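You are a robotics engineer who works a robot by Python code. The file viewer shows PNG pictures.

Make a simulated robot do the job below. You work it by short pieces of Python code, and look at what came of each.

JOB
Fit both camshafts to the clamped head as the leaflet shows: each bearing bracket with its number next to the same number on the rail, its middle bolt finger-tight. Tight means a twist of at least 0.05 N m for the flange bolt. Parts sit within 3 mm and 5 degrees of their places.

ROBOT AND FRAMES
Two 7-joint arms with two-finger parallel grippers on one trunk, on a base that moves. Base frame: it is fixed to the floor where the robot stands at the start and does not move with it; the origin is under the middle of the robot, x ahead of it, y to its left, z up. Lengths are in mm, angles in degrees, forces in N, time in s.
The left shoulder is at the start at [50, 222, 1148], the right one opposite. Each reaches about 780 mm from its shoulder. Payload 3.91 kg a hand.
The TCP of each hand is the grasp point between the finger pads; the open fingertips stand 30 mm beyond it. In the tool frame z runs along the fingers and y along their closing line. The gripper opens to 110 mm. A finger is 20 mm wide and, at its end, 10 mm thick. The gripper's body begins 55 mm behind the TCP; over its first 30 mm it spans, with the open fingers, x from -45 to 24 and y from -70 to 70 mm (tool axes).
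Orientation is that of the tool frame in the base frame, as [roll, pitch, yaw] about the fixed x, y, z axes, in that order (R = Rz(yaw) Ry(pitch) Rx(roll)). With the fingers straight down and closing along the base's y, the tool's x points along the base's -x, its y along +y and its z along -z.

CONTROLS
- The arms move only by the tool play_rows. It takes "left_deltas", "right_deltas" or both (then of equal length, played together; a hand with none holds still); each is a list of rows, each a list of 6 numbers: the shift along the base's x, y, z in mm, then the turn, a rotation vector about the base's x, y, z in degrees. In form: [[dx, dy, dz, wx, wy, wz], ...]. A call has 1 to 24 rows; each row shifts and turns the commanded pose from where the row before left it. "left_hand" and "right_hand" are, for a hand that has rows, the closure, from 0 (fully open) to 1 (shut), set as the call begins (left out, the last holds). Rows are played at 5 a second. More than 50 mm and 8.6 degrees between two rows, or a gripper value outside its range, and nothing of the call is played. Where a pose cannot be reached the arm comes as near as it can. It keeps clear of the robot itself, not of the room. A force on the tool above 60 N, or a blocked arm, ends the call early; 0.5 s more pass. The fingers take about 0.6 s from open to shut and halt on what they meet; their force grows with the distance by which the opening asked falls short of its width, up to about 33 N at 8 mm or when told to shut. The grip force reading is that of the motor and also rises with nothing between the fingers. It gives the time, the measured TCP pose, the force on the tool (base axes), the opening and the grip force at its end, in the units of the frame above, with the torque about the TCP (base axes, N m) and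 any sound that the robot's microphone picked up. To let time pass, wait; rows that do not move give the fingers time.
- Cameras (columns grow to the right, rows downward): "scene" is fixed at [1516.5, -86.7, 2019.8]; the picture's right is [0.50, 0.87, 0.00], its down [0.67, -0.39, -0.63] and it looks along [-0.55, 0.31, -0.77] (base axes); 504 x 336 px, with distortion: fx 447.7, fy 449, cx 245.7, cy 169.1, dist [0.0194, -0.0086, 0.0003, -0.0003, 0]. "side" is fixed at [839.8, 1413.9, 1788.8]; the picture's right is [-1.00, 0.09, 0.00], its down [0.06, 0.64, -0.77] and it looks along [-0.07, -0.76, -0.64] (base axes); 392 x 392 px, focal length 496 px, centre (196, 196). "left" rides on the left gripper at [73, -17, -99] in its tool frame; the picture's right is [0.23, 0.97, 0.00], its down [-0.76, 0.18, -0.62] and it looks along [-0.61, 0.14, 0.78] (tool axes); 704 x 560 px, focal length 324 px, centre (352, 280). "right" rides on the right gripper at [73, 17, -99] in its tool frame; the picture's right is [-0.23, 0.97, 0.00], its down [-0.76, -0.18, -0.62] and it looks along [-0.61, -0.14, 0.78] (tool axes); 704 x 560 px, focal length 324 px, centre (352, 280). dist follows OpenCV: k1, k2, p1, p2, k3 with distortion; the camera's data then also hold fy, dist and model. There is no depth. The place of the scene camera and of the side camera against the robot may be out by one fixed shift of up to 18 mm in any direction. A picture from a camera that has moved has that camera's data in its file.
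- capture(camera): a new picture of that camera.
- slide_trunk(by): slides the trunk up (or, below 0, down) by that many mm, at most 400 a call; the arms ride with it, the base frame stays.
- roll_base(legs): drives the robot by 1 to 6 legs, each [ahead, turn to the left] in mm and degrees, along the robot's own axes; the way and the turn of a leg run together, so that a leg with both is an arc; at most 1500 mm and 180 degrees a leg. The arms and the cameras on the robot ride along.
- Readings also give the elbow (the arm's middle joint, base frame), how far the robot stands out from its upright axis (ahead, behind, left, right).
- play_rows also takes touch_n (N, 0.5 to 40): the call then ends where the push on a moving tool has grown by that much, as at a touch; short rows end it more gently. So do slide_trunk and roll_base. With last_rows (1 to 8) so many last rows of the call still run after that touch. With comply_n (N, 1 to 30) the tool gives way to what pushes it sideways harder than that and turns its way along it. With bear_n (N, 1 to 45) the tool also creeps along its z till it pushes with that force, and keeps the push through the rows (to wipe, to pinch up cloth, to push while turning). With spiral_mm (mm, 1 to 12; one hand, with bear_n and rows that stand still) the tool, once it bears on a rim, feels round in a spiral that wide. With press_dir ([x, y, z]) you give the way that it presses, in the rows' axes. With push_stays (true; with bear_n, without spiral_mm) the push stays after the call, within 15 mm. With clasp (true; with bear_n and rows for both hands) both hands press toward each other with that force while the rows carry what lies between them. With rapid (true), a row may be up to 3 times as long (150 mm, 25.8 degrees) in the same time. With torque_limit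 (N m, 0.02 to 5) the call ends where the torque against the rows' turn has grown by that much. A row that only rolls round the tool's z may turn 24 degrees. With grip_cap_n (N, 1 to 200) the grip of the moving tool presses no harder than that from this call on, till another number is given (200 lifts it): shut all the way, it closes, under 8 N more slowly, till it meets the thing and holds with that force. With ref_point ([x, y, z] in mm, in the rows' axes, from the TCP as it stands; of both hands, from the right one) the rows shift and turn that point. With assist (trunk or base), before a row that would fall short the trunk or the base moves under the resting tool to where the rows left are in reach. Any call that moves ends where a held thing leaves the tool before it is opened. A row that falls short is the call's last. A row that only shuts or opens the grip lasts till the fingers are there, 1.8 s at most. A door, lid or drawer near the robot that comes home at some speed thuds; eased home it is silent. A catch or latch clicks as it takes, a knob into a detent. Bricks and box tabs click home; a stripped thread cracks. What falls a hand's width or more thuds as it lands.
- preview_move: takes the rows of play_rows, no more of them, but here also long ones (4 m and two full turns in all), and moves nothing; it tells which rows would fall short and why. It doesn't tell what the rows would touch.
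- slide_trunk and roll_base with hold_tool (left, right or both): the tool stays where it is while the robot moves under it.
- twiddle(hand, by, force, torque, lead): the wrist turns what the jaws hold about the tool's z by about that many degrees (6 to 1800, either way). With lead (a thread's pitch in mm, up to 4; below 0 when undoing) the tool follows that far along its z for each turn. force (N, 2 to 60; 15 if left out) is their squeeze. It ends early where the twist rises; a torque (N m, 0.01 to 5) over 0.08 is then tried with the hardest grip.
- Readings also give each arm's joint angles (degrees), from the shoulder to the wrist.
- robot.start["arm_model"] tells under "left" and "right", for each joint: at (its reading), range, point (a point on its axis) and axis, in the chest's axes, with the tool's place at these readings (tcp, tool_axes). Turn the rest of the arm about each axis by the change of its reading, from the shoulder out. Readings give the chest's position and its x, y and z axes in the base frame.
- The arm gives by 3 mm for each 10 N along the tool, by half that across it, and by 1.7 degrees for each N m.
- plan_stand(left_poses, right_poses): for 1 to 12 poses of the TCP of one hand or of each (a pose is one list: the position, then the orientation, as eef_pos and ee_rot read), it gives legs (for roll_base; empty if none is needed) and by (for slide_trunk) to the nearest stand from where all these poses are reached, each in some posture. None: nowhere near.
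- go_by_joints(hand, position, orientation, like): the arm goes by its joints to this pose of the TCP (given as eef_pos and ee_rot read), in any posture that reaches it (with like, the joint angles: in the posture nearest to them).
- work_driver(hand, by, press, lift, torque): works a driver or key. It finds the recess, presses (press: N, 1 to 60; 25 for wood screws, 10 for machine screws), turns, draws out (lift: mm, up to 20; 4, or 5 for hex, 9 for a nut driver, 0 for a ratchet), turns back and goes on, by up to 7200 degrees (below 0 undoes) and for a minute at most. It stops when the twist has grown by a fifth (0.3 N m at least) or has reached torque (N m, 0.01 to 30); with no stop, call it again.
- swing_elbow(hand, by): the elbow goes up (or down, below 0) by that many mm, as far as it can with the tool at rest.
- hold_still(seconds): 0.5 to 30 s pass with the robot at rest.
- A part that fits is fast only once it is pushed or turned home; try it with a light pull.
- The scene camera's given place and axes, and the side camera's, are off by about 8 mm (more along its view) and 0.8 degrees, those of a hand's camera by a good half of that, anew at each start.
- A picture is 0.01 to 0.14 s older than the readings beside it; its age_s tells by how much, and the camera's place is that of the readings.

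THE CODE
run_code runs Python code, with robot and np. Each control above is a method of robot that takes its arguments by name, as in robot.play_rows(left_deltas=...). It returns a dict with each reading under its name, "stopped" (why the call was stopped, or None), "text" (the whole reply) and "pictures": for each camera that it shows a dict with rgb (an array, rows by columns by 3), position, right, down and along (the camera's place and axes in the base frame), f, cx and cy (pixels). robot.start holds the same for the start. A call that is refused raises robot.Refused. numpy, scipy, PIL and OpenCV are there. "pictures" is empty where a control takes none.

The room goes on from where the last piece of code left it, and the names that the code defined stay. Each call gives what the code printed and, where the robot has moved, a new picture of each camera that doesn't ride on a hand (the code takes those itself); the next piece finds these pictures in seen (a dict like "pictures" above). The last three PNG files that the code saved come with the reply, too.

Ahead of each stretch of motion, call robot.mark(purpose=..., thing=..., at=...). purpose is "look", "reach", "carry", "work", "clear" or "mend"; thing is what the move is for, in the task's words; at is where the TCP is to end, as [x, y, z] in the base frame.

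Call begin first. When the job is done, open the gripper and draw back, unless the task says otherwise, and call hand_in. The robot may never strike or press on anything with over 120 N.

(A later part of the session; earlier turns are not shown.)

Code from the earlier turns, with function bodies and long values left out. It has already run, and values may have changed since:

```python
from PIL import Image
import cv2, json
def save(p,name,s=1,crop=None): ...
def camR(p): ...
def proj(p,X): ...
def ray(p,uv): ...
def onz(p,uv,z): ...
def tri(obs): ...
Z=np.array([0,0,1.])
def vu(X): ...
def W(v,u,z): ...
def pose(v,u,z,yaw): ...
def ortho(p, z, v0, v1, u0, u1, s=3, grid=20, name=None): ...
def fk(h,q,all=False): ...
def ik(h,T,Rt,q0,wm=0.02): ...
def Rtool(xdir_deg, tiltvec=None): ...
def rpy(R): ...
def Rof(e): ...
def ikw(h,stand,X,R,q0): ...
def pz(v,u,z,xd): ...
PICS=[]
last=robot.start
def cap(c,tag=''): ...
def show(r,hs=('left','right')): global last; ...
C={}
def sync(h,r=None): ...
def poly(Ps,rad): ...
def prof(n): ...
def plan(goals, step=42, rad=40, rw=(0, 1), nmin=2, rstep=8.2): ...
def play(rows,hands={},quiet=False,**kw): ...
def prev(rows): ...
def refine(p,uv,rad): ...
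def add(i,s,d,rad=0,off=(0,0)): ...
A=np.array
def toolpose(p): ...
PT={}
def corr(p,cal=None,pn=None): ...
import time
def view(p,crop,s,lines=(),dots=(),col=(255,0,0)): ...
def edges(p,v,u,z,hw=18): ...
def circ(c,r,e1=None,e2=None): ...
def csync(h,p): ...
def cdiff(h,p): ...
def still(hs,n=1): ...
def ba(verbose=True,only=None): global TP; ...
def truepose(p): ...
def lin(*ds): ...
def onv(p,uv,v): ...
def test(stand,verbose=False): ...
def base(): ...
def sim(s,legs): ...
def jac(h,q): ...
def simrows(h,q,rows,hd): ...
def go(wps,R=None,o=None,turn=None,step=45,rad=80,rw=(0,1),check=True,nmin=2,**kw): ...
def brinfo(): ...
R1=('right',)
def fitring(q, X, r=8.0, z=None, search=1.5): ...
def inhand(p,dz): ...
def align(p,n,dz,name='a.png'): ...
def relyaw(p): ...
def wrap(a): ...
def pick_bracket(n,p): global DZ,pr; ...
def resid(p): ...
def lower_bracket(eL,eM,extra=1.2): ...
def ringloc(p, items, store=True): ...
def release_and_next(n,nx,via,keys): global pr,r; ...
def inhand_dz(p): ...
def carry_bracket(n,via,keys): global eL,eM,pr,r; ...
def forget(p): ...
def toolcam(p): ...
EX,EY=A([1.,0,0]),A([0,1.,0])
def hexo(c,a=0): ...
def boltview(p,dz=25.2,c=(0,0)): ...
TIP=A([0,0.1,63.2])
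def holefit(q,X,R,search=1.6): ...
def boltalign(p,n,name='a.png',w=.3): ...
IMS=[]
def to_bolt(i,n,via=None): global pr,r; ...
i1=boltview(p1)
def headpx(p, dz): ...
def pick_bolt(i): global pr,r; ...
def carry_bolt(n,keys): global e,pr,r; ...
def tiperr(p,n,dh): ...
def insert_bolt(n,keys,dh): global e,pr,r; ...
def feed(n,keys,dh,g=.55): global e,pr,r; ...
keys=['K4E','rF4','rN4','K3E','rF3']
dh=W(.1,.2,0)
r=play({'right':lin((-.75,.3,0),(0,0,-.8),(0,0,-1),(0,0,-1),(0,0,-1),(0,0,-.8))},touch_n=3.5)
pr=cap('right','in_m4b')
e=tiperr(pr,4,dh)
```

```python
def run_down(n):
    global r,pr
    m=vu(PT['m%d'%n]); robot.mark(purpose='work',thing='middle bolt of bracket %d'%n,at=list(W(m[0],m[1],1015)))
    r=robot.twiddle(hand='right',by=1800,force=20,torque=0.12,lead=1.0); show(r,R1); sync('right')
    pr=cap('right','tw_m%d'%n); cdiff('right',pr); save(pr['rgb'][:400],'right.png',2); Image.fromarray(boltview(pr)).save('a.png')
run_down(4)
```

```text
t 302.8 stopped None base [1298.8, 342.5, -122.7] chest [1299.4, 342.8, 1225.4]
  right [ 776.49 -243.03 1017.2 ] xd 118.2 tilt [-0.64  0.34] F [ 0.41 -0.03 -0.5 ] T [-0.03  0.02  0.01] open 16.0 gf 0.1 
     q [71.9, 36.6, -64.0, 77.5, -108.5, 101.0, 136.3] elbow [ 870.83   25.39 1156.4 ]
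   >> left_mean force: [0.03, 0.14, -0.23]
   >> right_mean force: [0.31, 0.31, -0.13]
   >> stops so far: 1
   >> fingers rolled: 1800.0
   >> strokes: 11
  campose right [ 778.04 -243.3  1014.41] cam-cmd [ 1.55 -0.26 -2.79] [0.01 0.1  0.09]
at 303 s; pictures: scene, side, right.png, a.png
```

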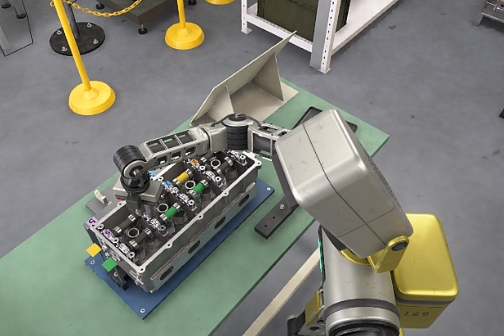

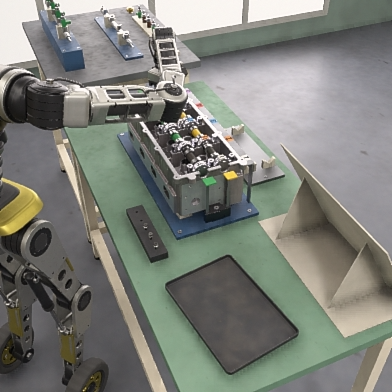

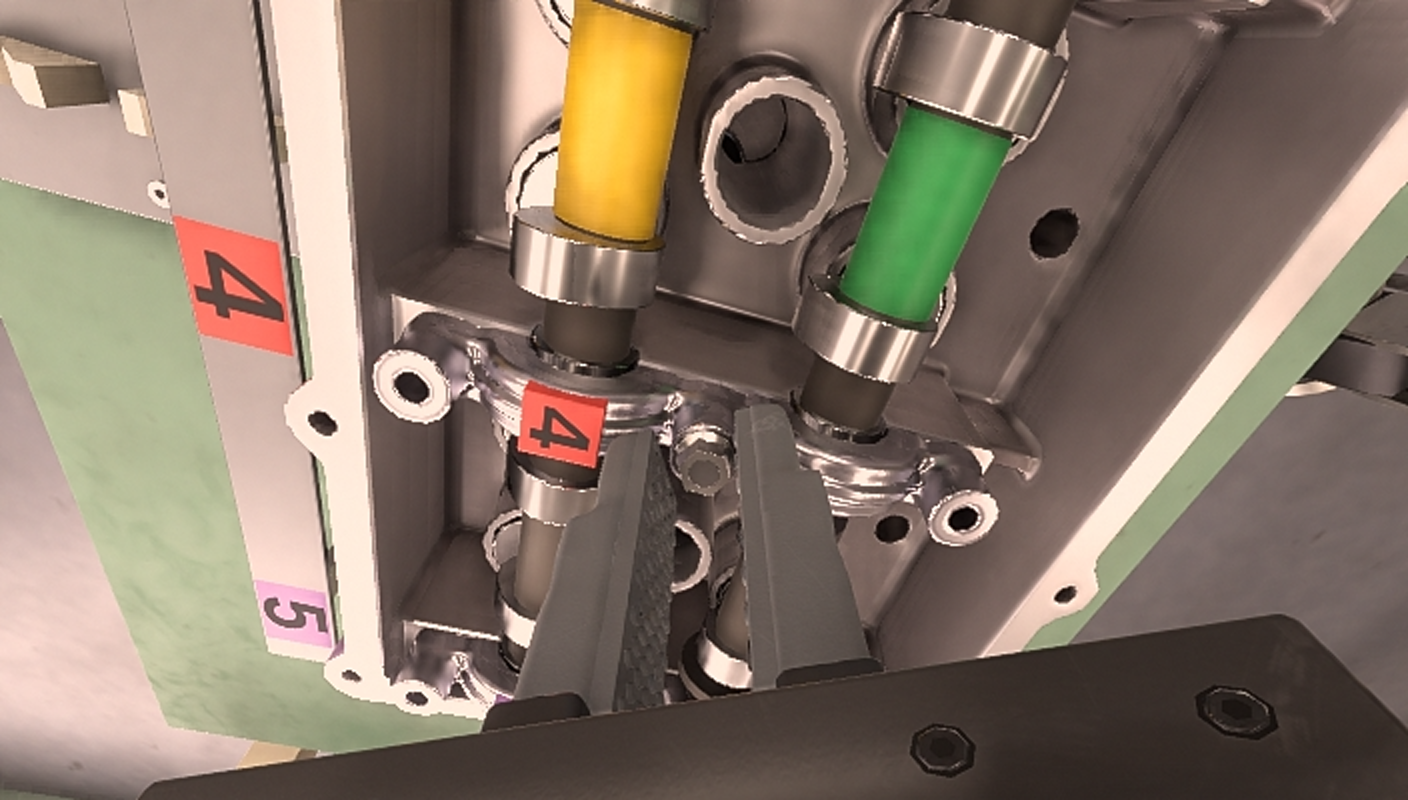

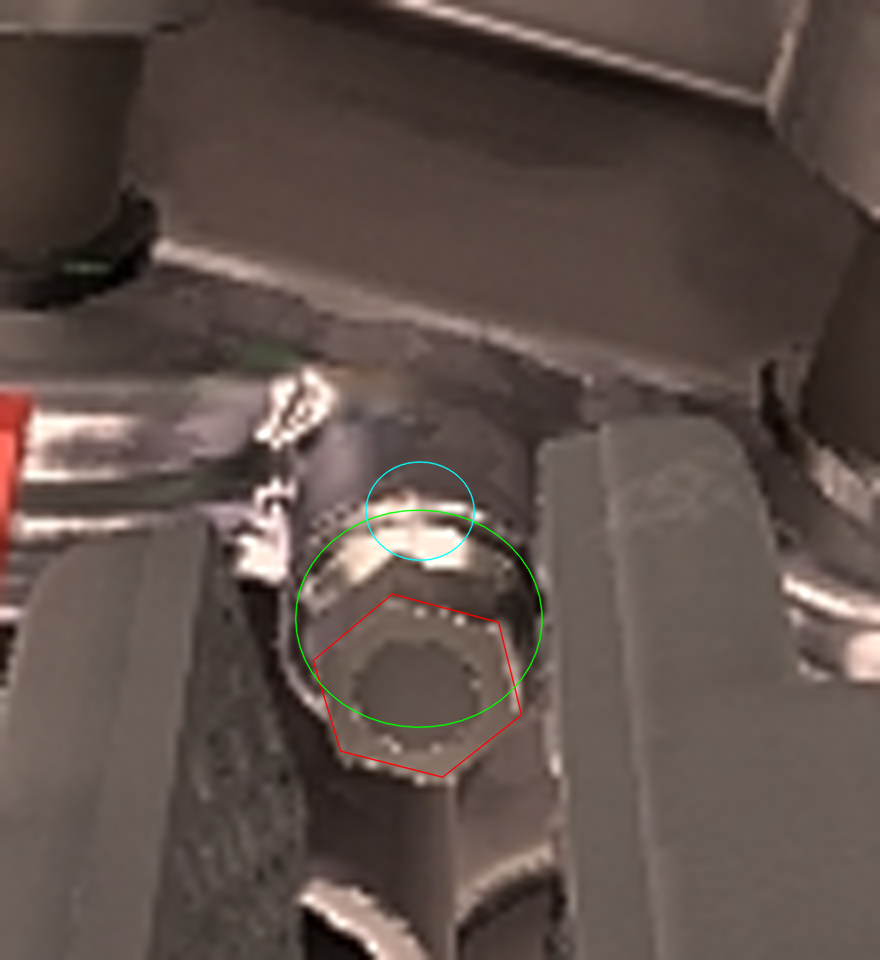

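```python
def rollrows(angles): z=C['right'][1][:,2]; return A([np.r_[0,0,0,z*a] for a in angles])
def finish(n):
    global r,pr
    r=play({'right':rollrows([-12]+[-22.5]*7+[-10.5])},{'right':20})
    r=play(still(R1),{'right':0})
    r=play({'right':rollrows([3]*22+[0,0])},torque_limit=0.15)
    pr=cap('right','fin_m%d'%n); Image.fromarray(boltview(pr)).save('a.png')
finish(4)
```

```text
t 305.1 stopped None base [1298.8, 342.6, -122.7] chest [1299.4, 342.8, 1225.4]
  right [ 776.84 -243.26 1016.9 ] xd -61.6 tilt [-0.45  0.21] F [-0.41 -0.28 -0.1 ] T [ 0.03 -0.    0.  ] open 19.8 gf 0.0 
     q [78.5, 38.5, -75.3, 77.3, -101.0, 95.5, -42.6] elbow [ 866.37   31.86 1183.2 ]
   >> right joints allow a turn about the tool's z of: [220.0, -130.0]
   >> stops so far: 1
  cmd right [ 776.49 -243.03 1017.2 ] meas-cmd [ 0.35 -0.22 -0.3 ]
t 305.6 stopped None base [1298.8, 342.5, -122.7] chest [1299.4, 342.9, 1225.4]
  right [ 776.62 -243.29 1017.3 ] xd -61.5 tilt [-0.59  0.25] F [-0.79  0.16  1.2 ] T [-0.03  0.    0.03] open 9.0 gf 33.4 
     q [78.6, 38.5, -75.2, 77.3, -101.0, 95.5, -42.7] elbow [ 866.37   31.86 1183.2 ]
   >> left_mean force: [0.09, 0.09, -0.31]
   >> right_mean force: [-0.53, -0.32, 0.76]
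   >> right joints allow a turn about the tool's z of: [220.0, -130.0]
   >> stops so far: 1
  cmd right [ 776.49 -243.03 1017.2 ] meas-cmd [ 0.13 -0.25  0.1 ]
t 308.7 stopped stopped in row 8 (right hand): the torque grew by the amount asked; the commanded pose is now the measured one base [1298.8, 342.5, -122.7] chest [1299.4, 342.9, 1225.4]
  right [ 776.52 -243.26 1017.3 ] xd -81.4 tilt [-0.34  0.25] F [-0.44 -0.06  0.2 ] T [-0.01 -0.01  0.  ] open 9.0 gf 32.9 
     q [77.9, 38.4, -74.2, 77.2, -101.6, 96.0, -23.0] elbow [ 869.24   29.73 1182.5 ]
   >> right joints allow a turn about the tool's z of: [200.0, -150.0]
   >> stops so far: 1
   >> stopped in row 8 (right hand): the torque grew by the amount asked; the commanded pose is now the measured one
  cmd right [ 776.49 -243.03 1017.2 ] meas-cmd [ 0.03 -0.22  0.1 ]
at 309 s; pictures: scene, side, a.png
```

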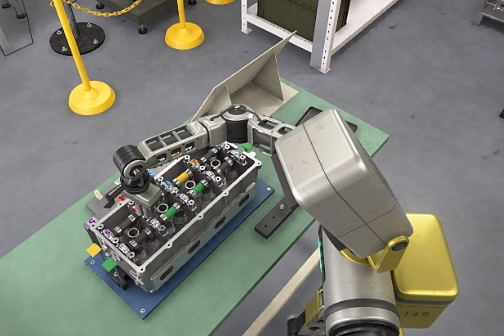

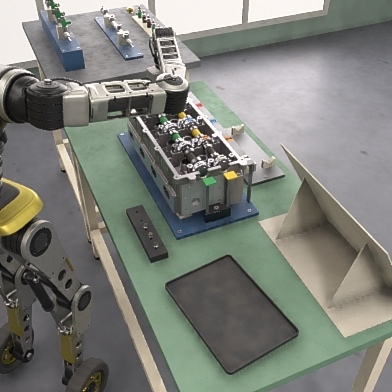

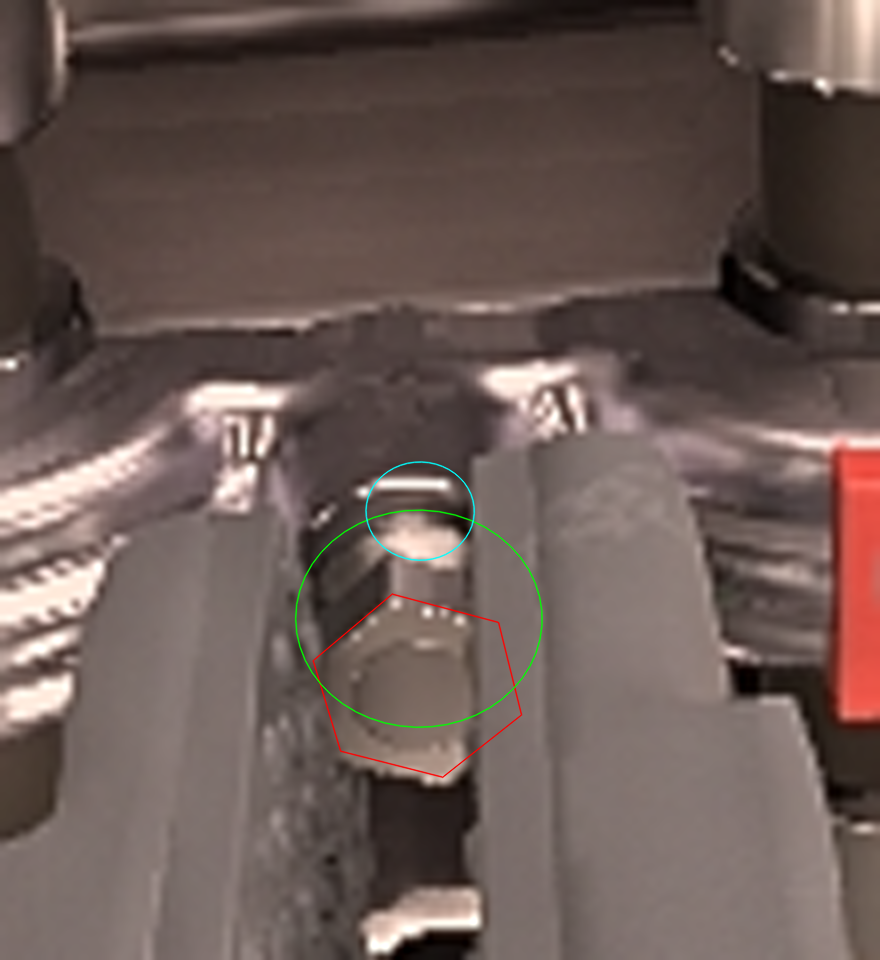

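```python
r=play({'right':rollrows([3]*4+[0,0])},torque_limit=0.3)
TQ={3:0.18,4:r['right_ft_torque'][2]}
def leave_bolt(n,keys):
    global r,i1
    c=vu(C['right'][0]); robot.mark(purpose='clear',thing='middle bolt of bracket %d'%n,at=list(W(c[0],c[1],1046)))
    r=play(still(R1),{'right':22})
    p1=cap('right','done_m%d'%n); i1=boltview(p1); ringloc(p1,keys,False); C['right'][0]=(C['right'][0]+2*truepose(p1)[0])/3
if TQ[4]>0.09 or r['stopped']:
    leave_bolt(4,['K4E','rF4','rN4']); to_bolt(3,5)
    Image.fromarray(np.hstack([i1,boltview(pr,40)])).save('a.png')
```

```text
t 311.2 stopped None base [1298.8, 342.5, -122.7] chest [1299.3, 342.8, 1225.4]
  right [ 776.33 -243.19 1017.3 ] xd -93.1 tilt [-0.4   0.02] F [-0.7 -0.5 -0.9] T [ 0.01 -0.1   0.12] open 9.1 gf 33.1 
     q [77.5, 38.4, -73.5, 77.2, -101.9, 96.2, -11.4] elbow [ 868.73   29.48 1177.9 ]
   >> left_mean force: [0.5, -0.27, 0.09]
   >> right_mean force: [-1.22, -0.46, 0.35]
   >> right joints allow a turn about the tool's z of: [190.0, -160.0]
   >> stops so far: 1
  cmd right [ 776.52 -243.26 1017.3 ] meas-cmd [-0.19  0.06  0.  ]
t 311.8 stopped None base [1298.8, 342.5, -122.7] chest [1299.4, 342.9, 1225.3]
  right [ 776.43 -243.22 1017.3 ] xd -93.2 tilt [-0.4   0.02] F [ 0.73 -0.35  0.3 ] T [0.01 0.01 0.  ] open 22.2 gf 0.0 
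     q [77.6, 38.3, -73.6, 77.1, -101.9, 96.3, -11.2] elbow [ 866.33   29.24 1177.5 ]
   >> left_mean force: [0.15, -0.04, 0.1]
   >> right_mean force: [-0.56, -0.06, 0.26]
   >> right joints allow a turn about the tool's z of: [190.0, -160.0]
   >> stops so far: 1
  cmd right [ 776.52 -243.26 1017.3 ] meas-cmd [-0.09  0.03  0.  ]
  ringloc 93 [ 776.31 -243.32 1015.32] {'K4E': [-0.7, 0.0], 'rF4': [0.5, -0.1], 'rN4': [0.1, 0.0]}
15 rows: every row is in reach
t 315.2 stopped None base [1298.8, 342.5, -122.7] chest [1299.3, 342.8, 1225.8]
  right [982.65 103.05 880.1 ] xd -60.2 tilt [-0.07 -0.27] F [ 0.24 -1.46 -0.3 ] T [-0.03  0.   -0.03] open 22.2 gf 0.0 
     q [54.9, 107.8, -107.4, 138.6, -126.7, 50.0, -38.3] elbow [1028.27  313.56 1263.5 ]
   >> right joints allow a turn about the tool's z of: [240.0, -140.0]
   >> stops so far: 1
  cmd right [981.43 101.57 880.  ] meas-cmd [1.22 1.48 0.1 ]
  campose right [982.36 102.58 878.8 ] cam-cmd [ 0.93  1.01 -1.2 ] [-0.32 -0.01 -0.15]
at 315 s; pictures: scene, side, a.png
```

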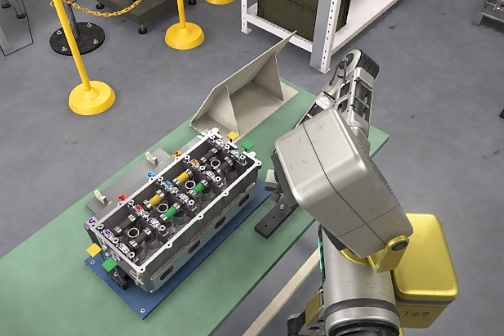

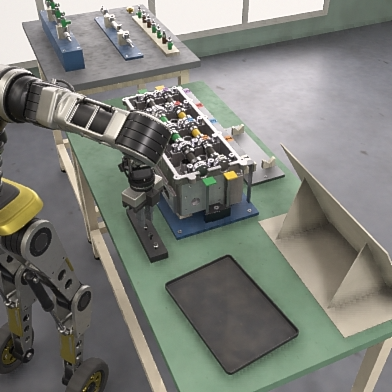

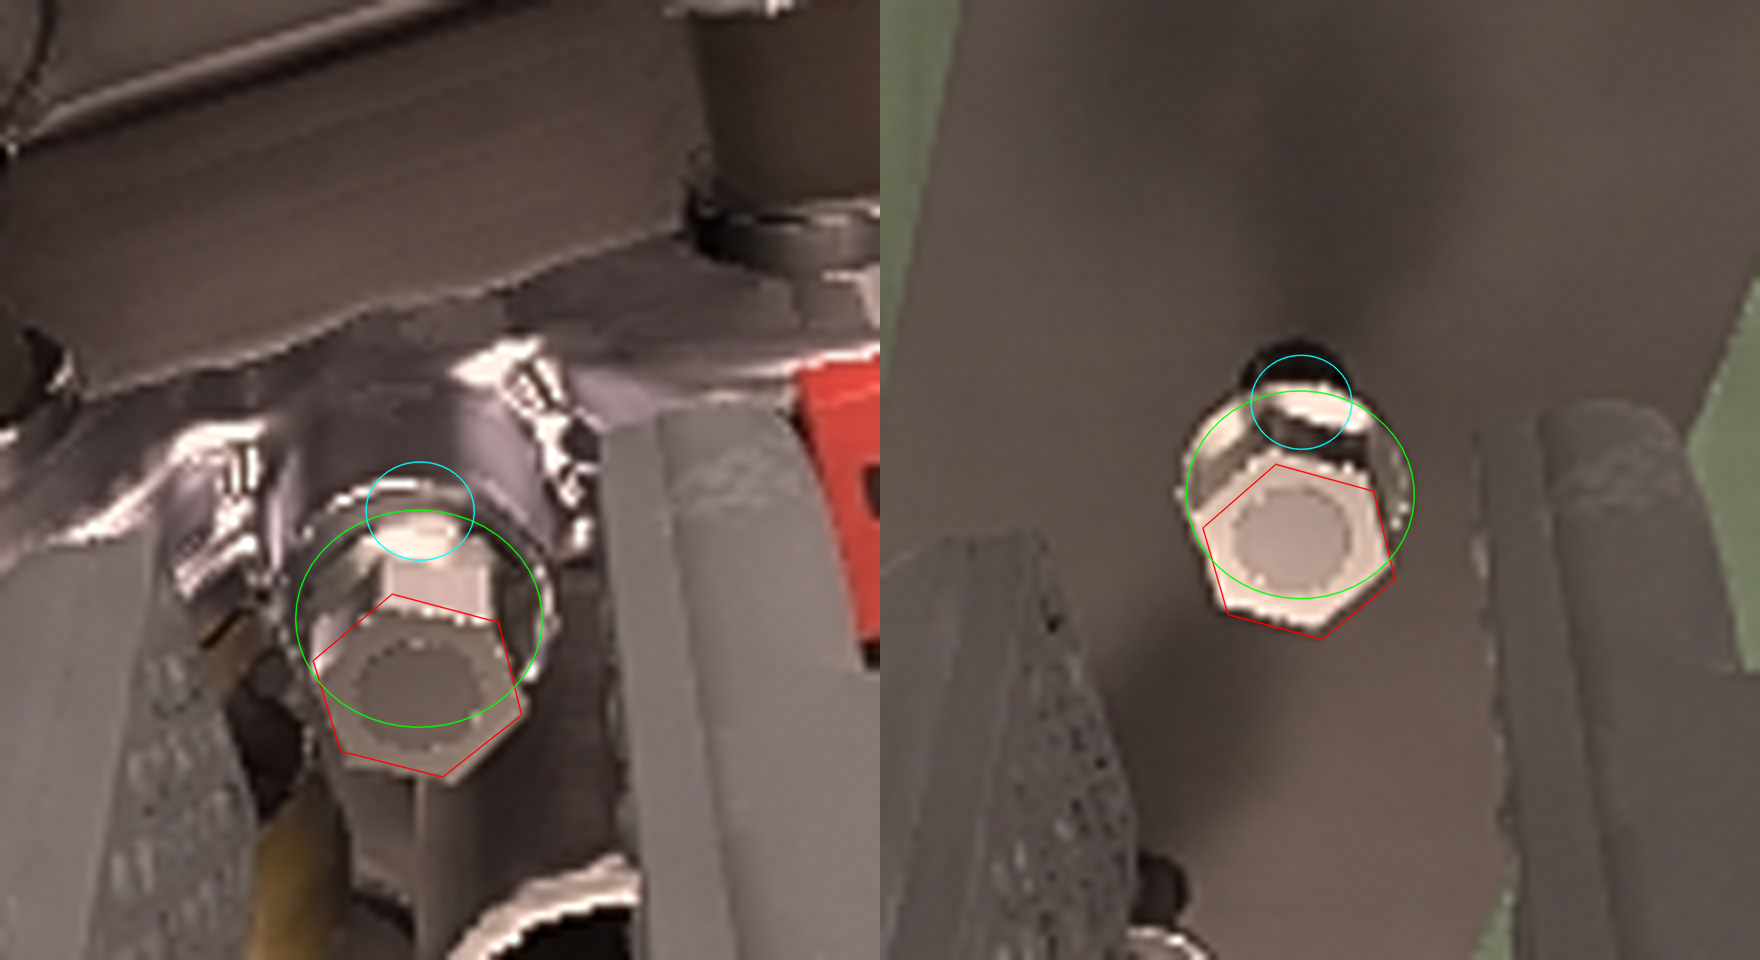

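```python
import inspect
keys=['K5E','rF5','rN5','K4E','rF4']
ok=pick_bolt(3); print(ok)
if ok: carry_bolt(5,keys)
```

```text
head in tool [ 1.2  -0.2  39.53] move [  0.77  -1.02 -14.42] off [ 1.07  1.25 -0.85]
t 316.3 stopped None base [1298.8, 342.5, -122.7] chest [1299.4, 342.9, 1225.8]
  right [984.31 100.8  865.4 ] xd -60.2 tilt [-0.07 -0.27] F [ 0.88 -0.51 -0.1 ] T [0.01 0.01 0.01] open 22.2 gf 0.1 
     q [54.3, 104.7, -109.5, 136.8, -130.1, 48.6, -35.0] elbow [1018.71  306.56 1252.4 ]
   >> right joints allow a turn about the tool's z of: [220.0, -140.0]
   >> stops so far: 1
  cmd right [982.63 101.04 864.55] meas-cmd [ 1.68 -0.25  0.85]
  campose right [983.37 101.36 863.01] cam-cmd [ 0.74  0.31 -1.55] [-0.24  0.03 -0.11]
  head in tool [-1.4  0.  25.1]
False
at 316 s; pictures: scene, side, b.png
```

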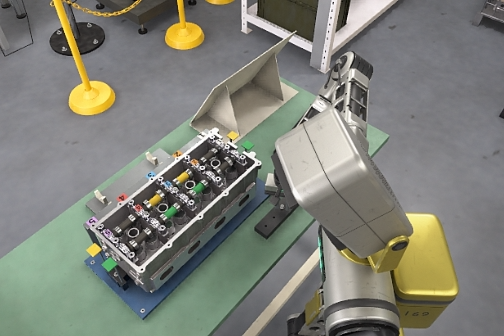

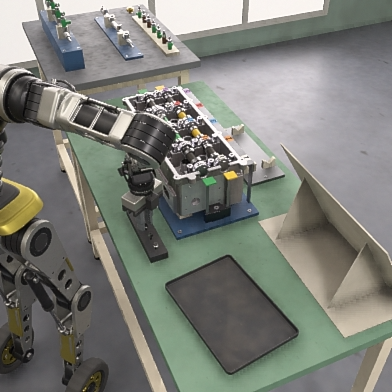

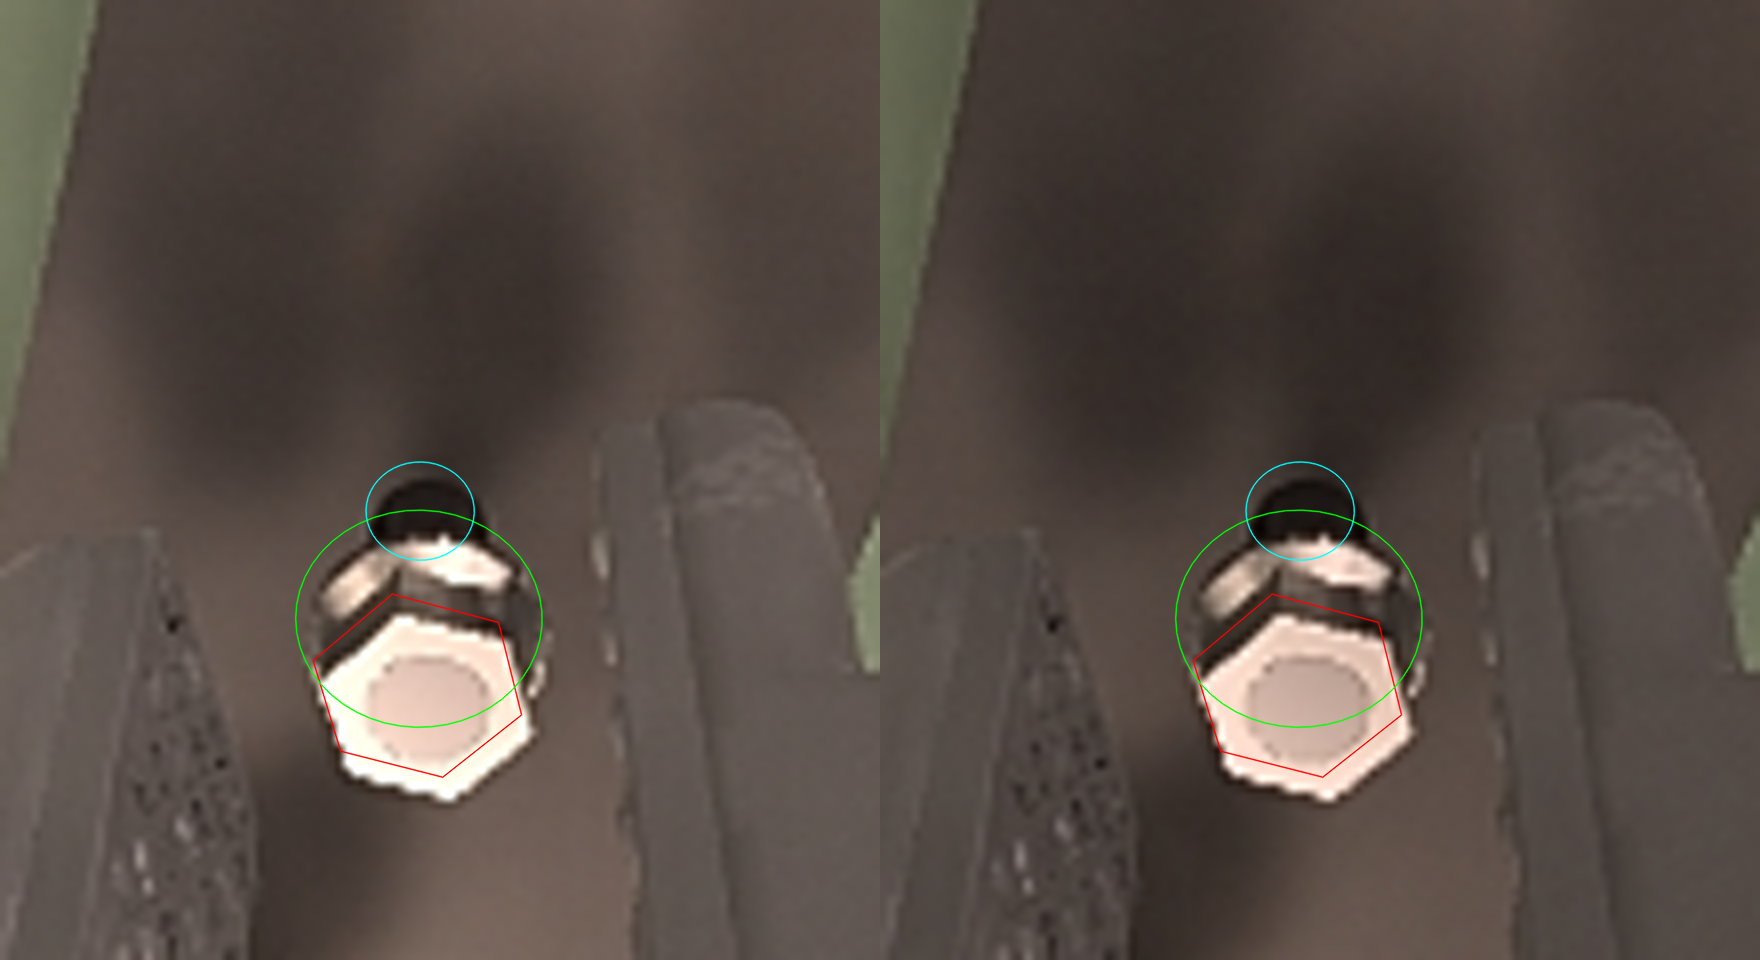

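```python
d=vu(C['right'][1]@A([-0.9,0,0]))
r=play({'right':lin(tuple(d))}); time.sleep(.3)
p0=cap('right','at_b3'); c=headpx(p0,25.1); print(c)
ok=np.abs(c[:2]).max()<1.15
if ok: r=play(still(R1),{'right':0})
pr=cap('right','grip_b3'); Image.fromarray(np.hstack([boltview(p0),boltview(pr)])).save('b.png')
if ok and 8.3<r['right_opening']<10: carry_bolt(5,keys)
```

```text
t 316.7 stopped None base [1298.8, 342.5, -122.7] chest [1299.4, 342.9, 1225.8]
  right [982.22 100.56 864.6 ] xd -60.2 tilt [-0.07 -0.27] F [-0.6  -0.53  0.  ] T [ 0.01 -0.01 -0.01] open 22.2 gf 0.0 
     q [54.2, 104.8, -109.4, 136.7, -129.9, 48.5, -35.3] elbow [1019.01  309.   1255.4 ]
   >> right joints allow a turn about the tool's z of: [220.0, -140.0]
   >> stops so far: 1
  cmd right [982.18 101.82 864.55] meas-cmd [ 0.04 -1.27  0.05]
[-0.8  0.  25.1]
t 317.3 stopped None base [1298.8, 342.5, -122.7] chest [1299.5, 342.8, 1225.8]
  right [982.22 100.56 865.1 ] xd -60.2 tilt [-0.07 -0.27] F [-0.97  1.49  1.7 ] T [ 0.02 -0.03  0.  ] open 8.8 gf 33.5 
     q [54.2, 104.9, -109.4, 136.7, -129.8, 48.5, -35.4] elbow [1019.47  306.94 1254.8 ]
   >> left_mean force: [0.04, -0.47, 0.07]
   >> right_mean force: [0.15, 0.2, 0.76]
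   >> right joints allow a turn about the tool's z of: [220.0, -140.0]
   >> stops so far: 1
  cmd right [982.18 101.82 864.55] meas-cmd [ 0.04 -1.27  0.55]
23 rows: every row is in reach
t 322.2 stopped None base [1298.8, 342.5, -122.7] chest [1300.1, 341.4, 1224.5]
  right [ 776.05 -347.86 1047.8 ] xd -60.2 tilt [-0.12 -0.19] F [-0.03 -0.09  0.  ] T [0.   0.01 0.  ] open 8.8 gf 32.6 
     q [84.6, 15.9, -73.0, 48.2, -104.3, 97.8, -50.5] elbow [ 898.49  -87.19 1202.6 ]
   >> right joints allow a turn about the tool's z of: [230.0, -120.0]
   >> stops so far: 1
  cmd right [ 775.69 -346.9  1049.  ] meas-cmd [ 0.36 -0.96 -1.2 ]
  ringloc 99 [ 776.31 -346.27 1047.77] {'K5E': [0.0, 0.4], 'rF5': [-0.0, -0.4], 'rN5': [0.2, 0.1], 'K4E': [-0.6, -0.3], 'rF4': [0.3, 0.2]}
  tip-aim [0.11 0.44 2.39] hole-model [ 0.5 -0.   0. ] tilt [-0.05 -0.26] true-cmd [ 0.61  0.63 -1.23]
at 322 s; pictures: scene, side, b.png, a.png, right.png
```

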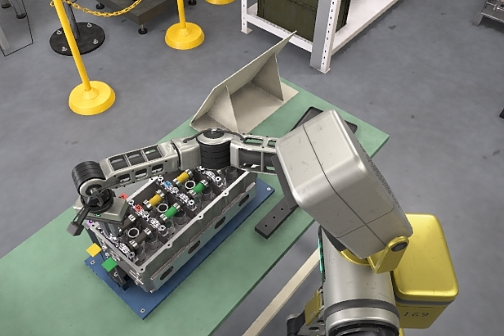

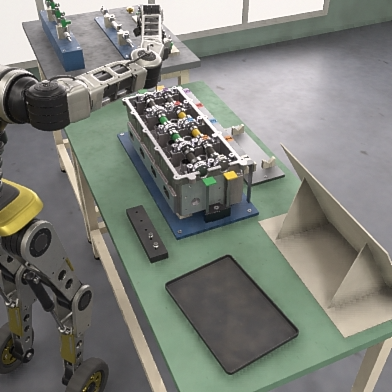

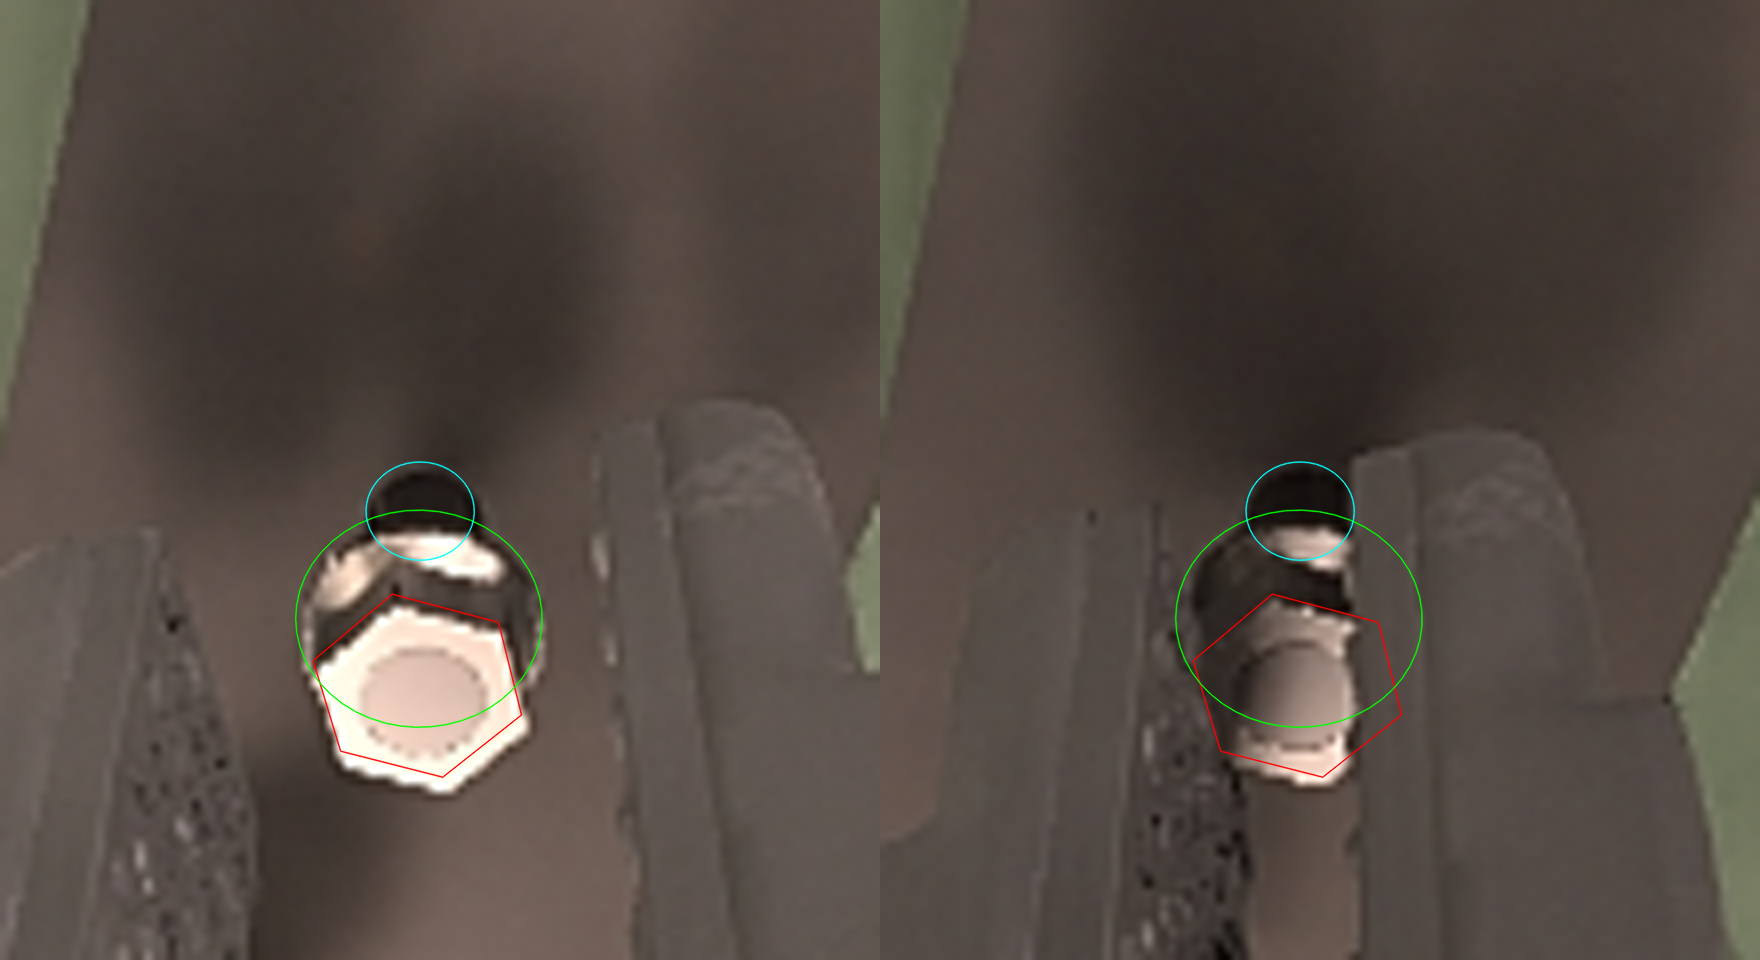

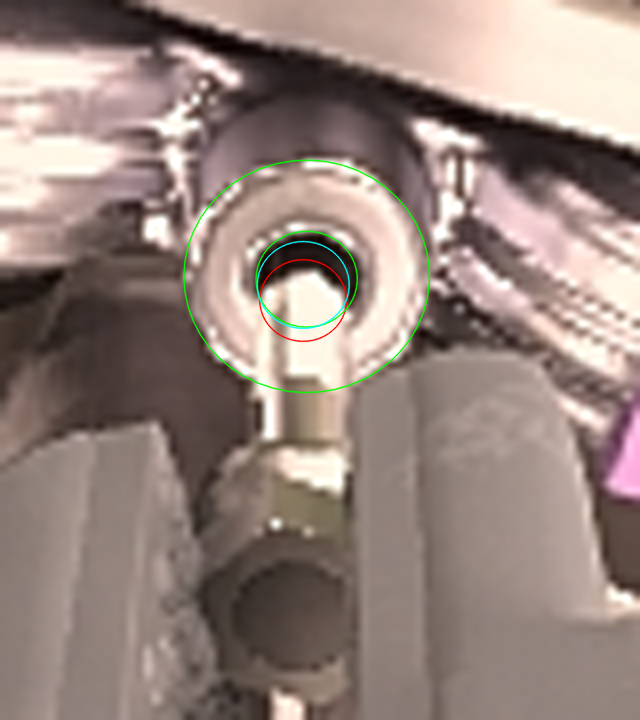

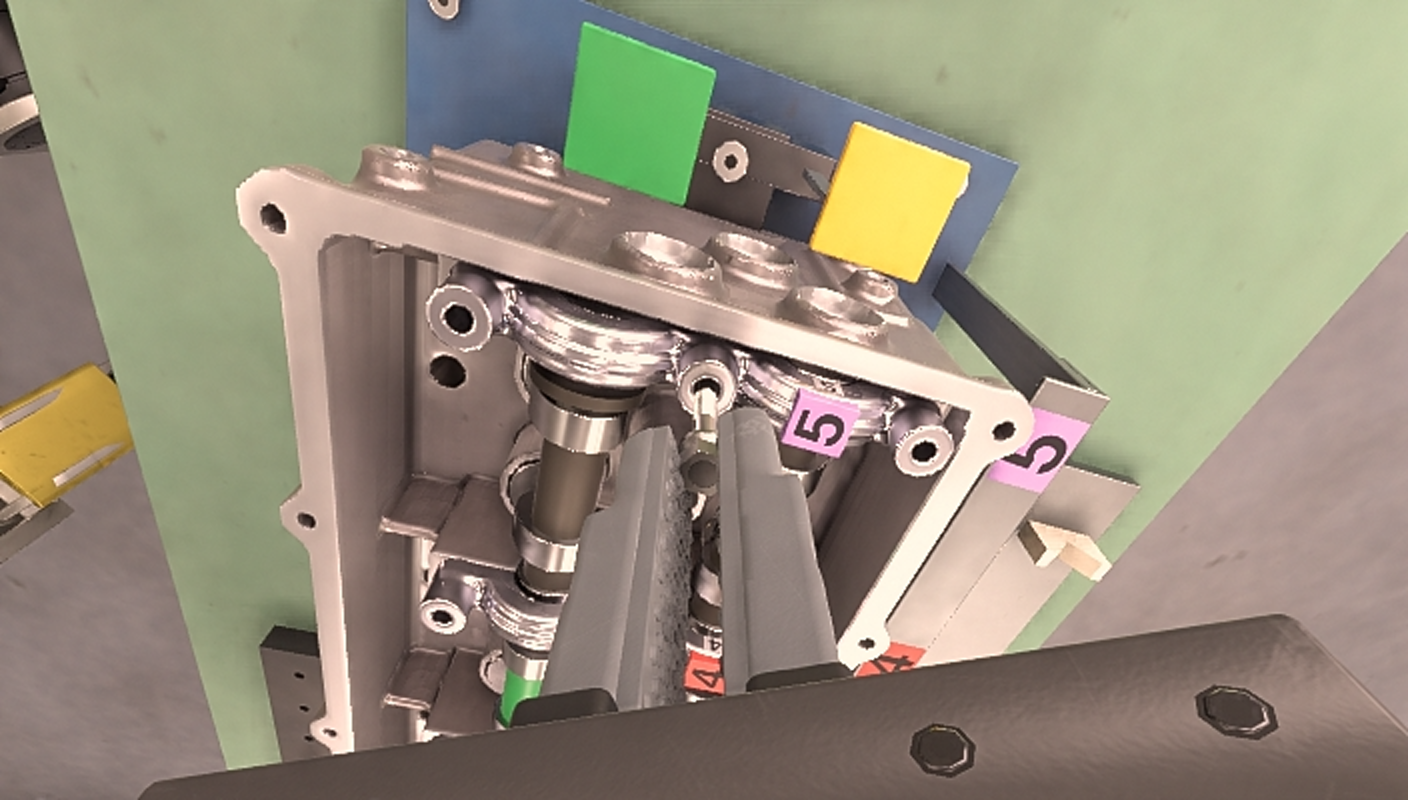

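```python
print([(p['id'],p['tag']) for p in PICS[-30:]])
sel=[p for p in PICS if p['tag'] in('over_m3','over_m4','near_m4','over_m5')]
ims=[view(toolcam(p),(330,175,375,255),11,[circ(TIP,2.8,EX,EY),hexo([0,0,25.2])]) for p in sel]
Image.fromarray(np.hstack(ims)).save('a.png')
```

```text
[(70, 'grip_b5'), (71, 'lift_b5'), (72, 'over_m3'), (73, 'near_m3'), (74, 'near_m3b'), (75, 'in_m3'), (76, 'rim_m3'), (77, 'in_m3'), (78, 'in_m3b'), (79, 'tw_m3'), (80, 'tw_m3b'), (81, 'chk_m3'), (82, 'chk_m3'), (83, 'done_m3'), (84, 'pre_b4'), (85, 'at_b4'), (86, 'grip_b4'), (87, 'over_m4'), (88, 'near_m4'), (89, 'in_m4'), (90, 'in_m4b'), (91, 'tw_m4'), (92, 'fin_m4'), (93, 'done_m4'), (94, 'pre_b3'), (95, 'at_b3'), (96, 'grip_b3'), (97, 'at_b3'), (98, 'grip_b3'), (99, 'over_m5')]
at 322 s; pictures: a.png
```

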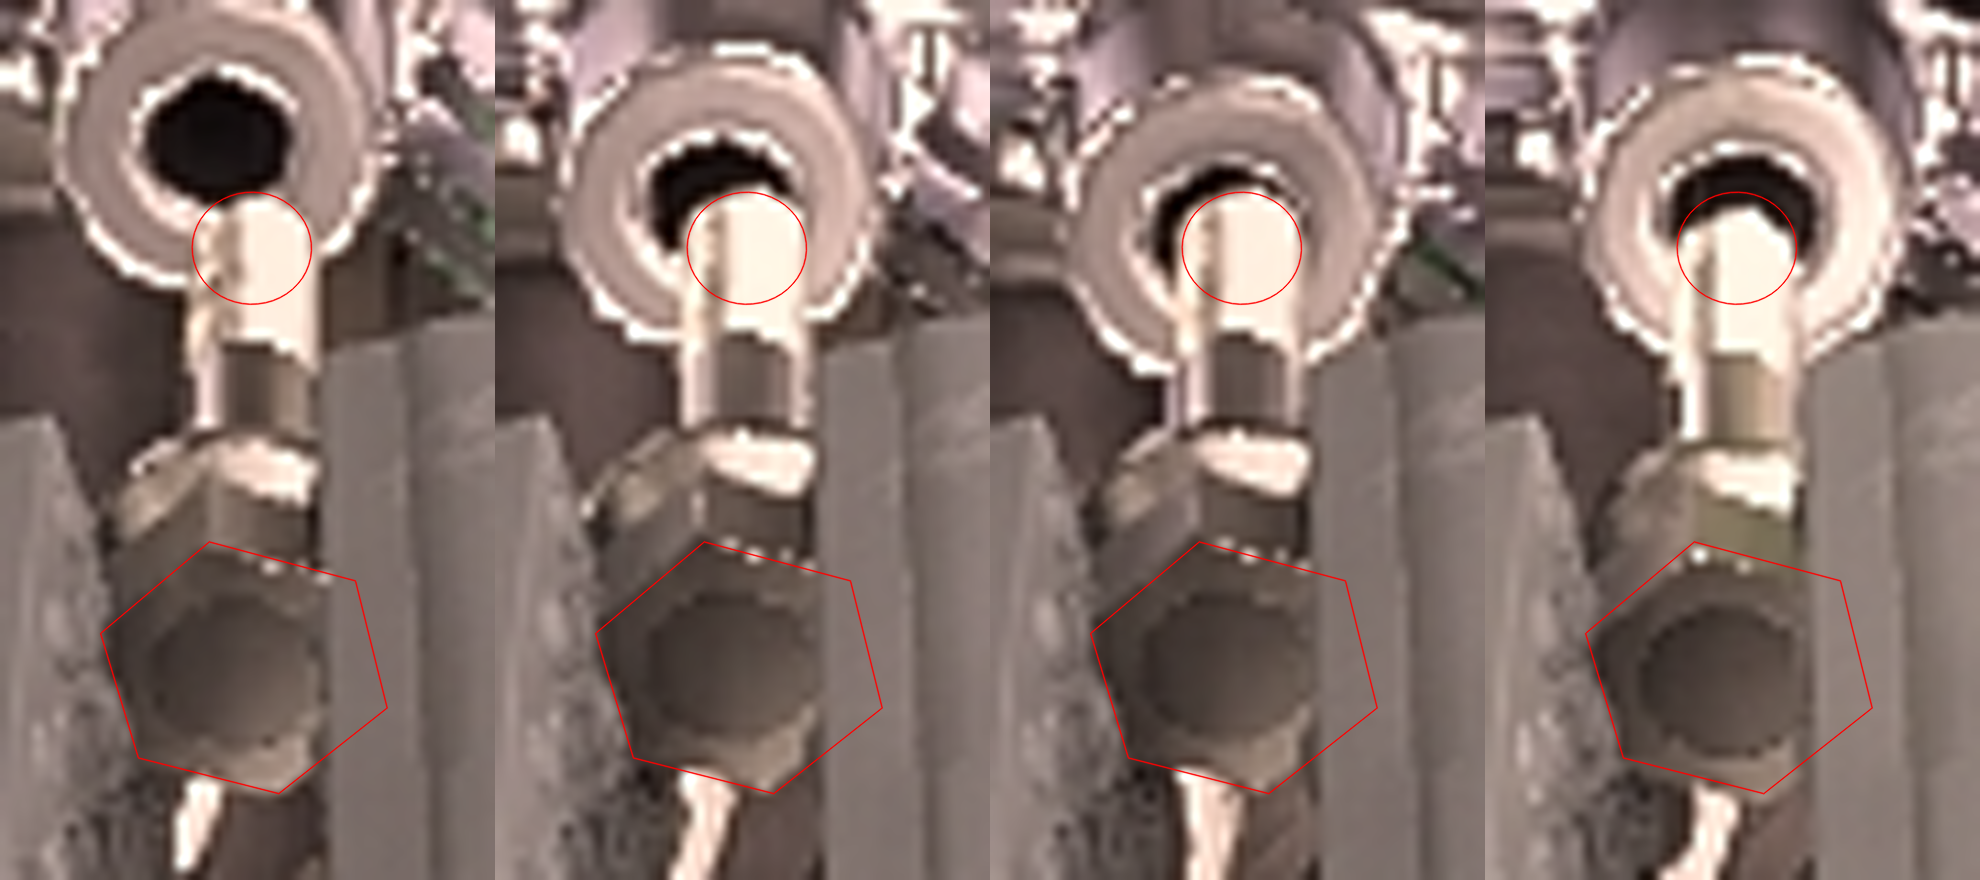

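```python
TIP=A([-0.8,0.1,63.2]); dh=W(.5,0,0)
e=tiperr(pr,5,dh)
insert_bolt(5,keys,dh)
```

```text
tip-hole [-0.29  1.13  2.38] tilt [-0.05 -0.26] true-cmd [ 0.61  0.63 -1.23]
t 322.7 stopped None base [1298.8, 342.5, -122.7] chest [1300.1, 341.4, 1224.5]
  right [ 777.86 -346.58 1047.5 ] xd -60.2 tilt [-0.07 -0.27] F [ 0.89  0.12 -0.3 ] T [-0.02  0.04  0.  ] open 8.8 gf 33.1 
     q [84.6, 15.8, -73.0, 48.2, -104.3, 97.7, -50.4] elbow [ 898.49  -87.19 1202.6 ]
   >> right joints allow a turn about the tool's z of: [230.0, -120.0]
   >> stops so far: 1
  cmd right [ 775.88 -347.75 1048.22] meas-cmd [ 1.98  1.17 -0.72]
  ringloc 100 [ 776.54 -346.74 1047.46] {'K5E': [0.0, 0.4], 'rF5': [0.1, -0.5], 'rN5': [0.2, 0.2], 'K4E': [-0.6, -0.3], 'rF4': [0.2, 0.3]}
  tip-hole [0.02 0.62 2.07] tilt [ 0.02 -0.3 ] true-cmd [ 0.66  1.01 -0.76]
t 326.0 stopped stopped in row 13 (right hand): the force on the tool changed by as much as was asked; the commanded pose now lies on the row's line, as far along as the tool got base [1298.8, 342.5, -122.7] chest [1300.1, 341.4, 1224.4]
  right [ 776.09 -347.77 1020.2 ] xd -60.2 tilt [ 0.01 -0.22] F [ 1.2   0.12 -0.7 ] T [ 0.03 -0.04  0.02] open 8.8 gf 32.9 
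     q [82.2, 15.6, -73.8, 47.7, -105.0, 94.9, -50.7] elbow [ 899.49  -84.89 1191.2 ]
   >> right joints allow a turn about the tool's z of: [230.0, -120.0]
   >> stops so far: 1
   >> stopped in row 13 (right hand): the force on the tool changed by as much as was asked; the commanded pose now lies on the row's line, as far along as the tool got
  cmd right [ 775.87 -348.09 1019.72] meas-cmd [0.21 0.32 0.48]
  ringloc 101 [ 776.3  -347.7  1020.48] {'K5E': [0.1, 1.0], 'rF5': [0.0, -0.6], 'rN5': [-0.1, -0.3]}
  tip-hole [ -0.23  -0.23 -24.91] tilt [ 0.01 -0.2 ] true-cmd [0.21 0.07 0.28]
at 326 s; pictures: scene, side, a.png
```

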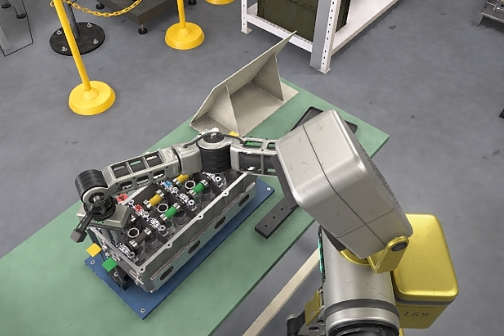

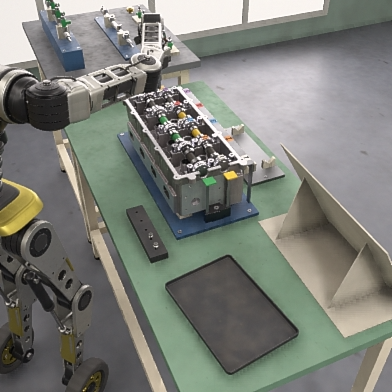

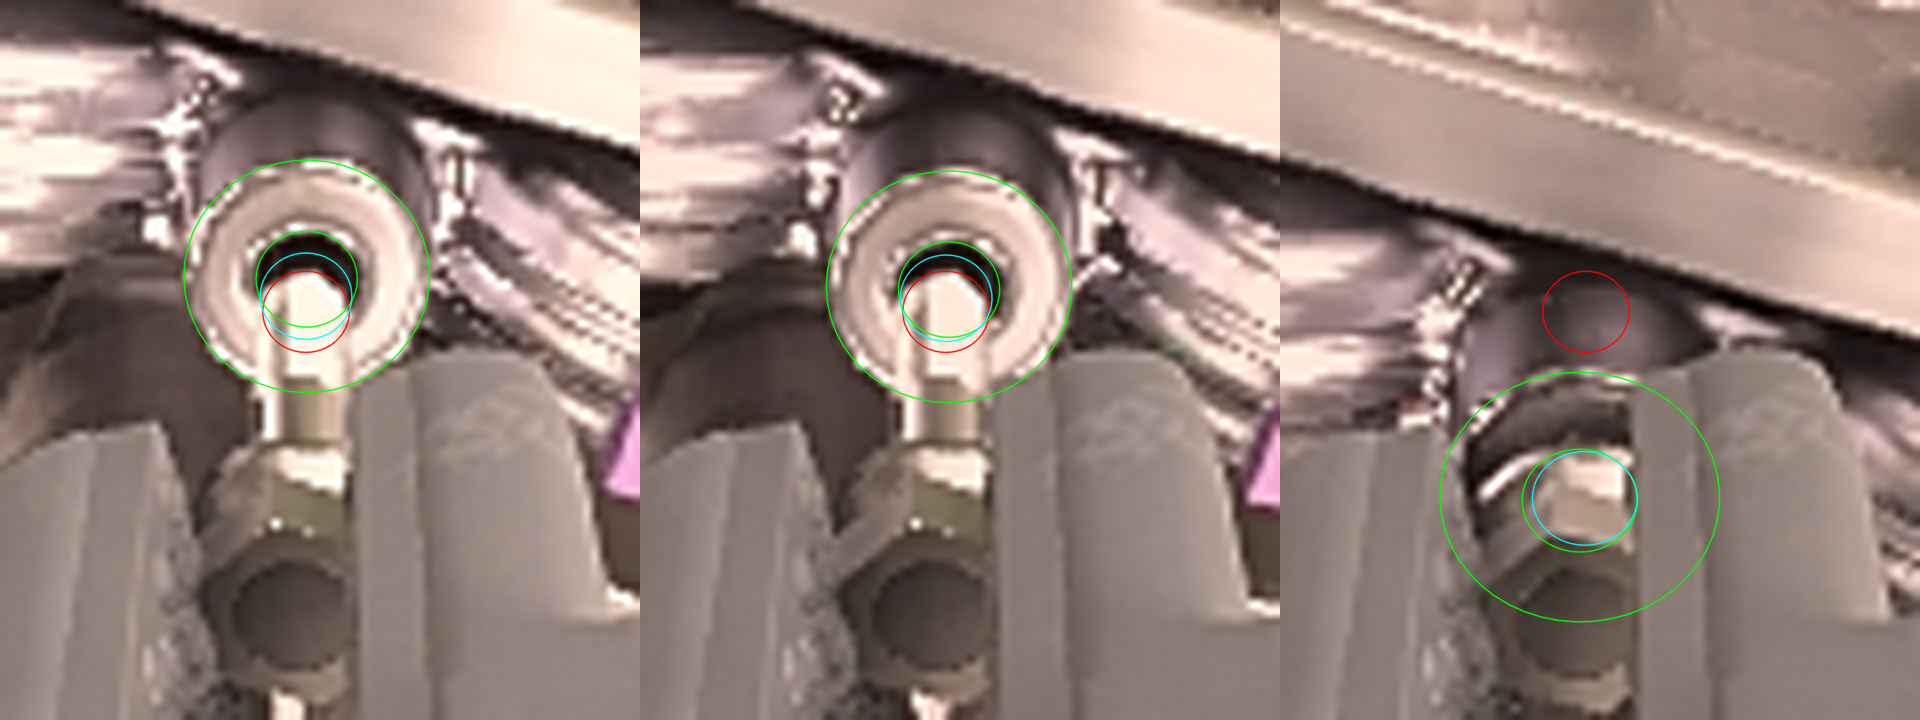

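```python
run_down(5)
```

```text
t 386.7 stopped None base [1298.8, 342.5, -122.7] chest [1300.1, 341.4, 1224.5]
  right [ 776.38 -346.28 1015.8 ] xd 118.2 tilt [-0.47  0.88] F [ 0.22 -0.29  0.9 ] T [-0.01  0.01  0.02] open 15.9 gf 0.1 
     q [85.1, 15.7, -82.6, 47.0, -98.4, 91.9, 131.3] elbow [ 896.57  -85.69 1201.  ]
   >> left_mean force: [-0.08, 0.28, -0.02]
   >> right_mean force: [0.4, 0.29, -0.01]
   >> stops so far: 1
   >> fingers rolled: 1800.0
   >> strokes: 11
  campose right [ 774.91 -346.53 1014.73] cam-cmd [-1.47 -0.24 -1.07] [ 0.   -0.   -0.01]
at 387 s; pictures: scene, side, right.png, a.png
```

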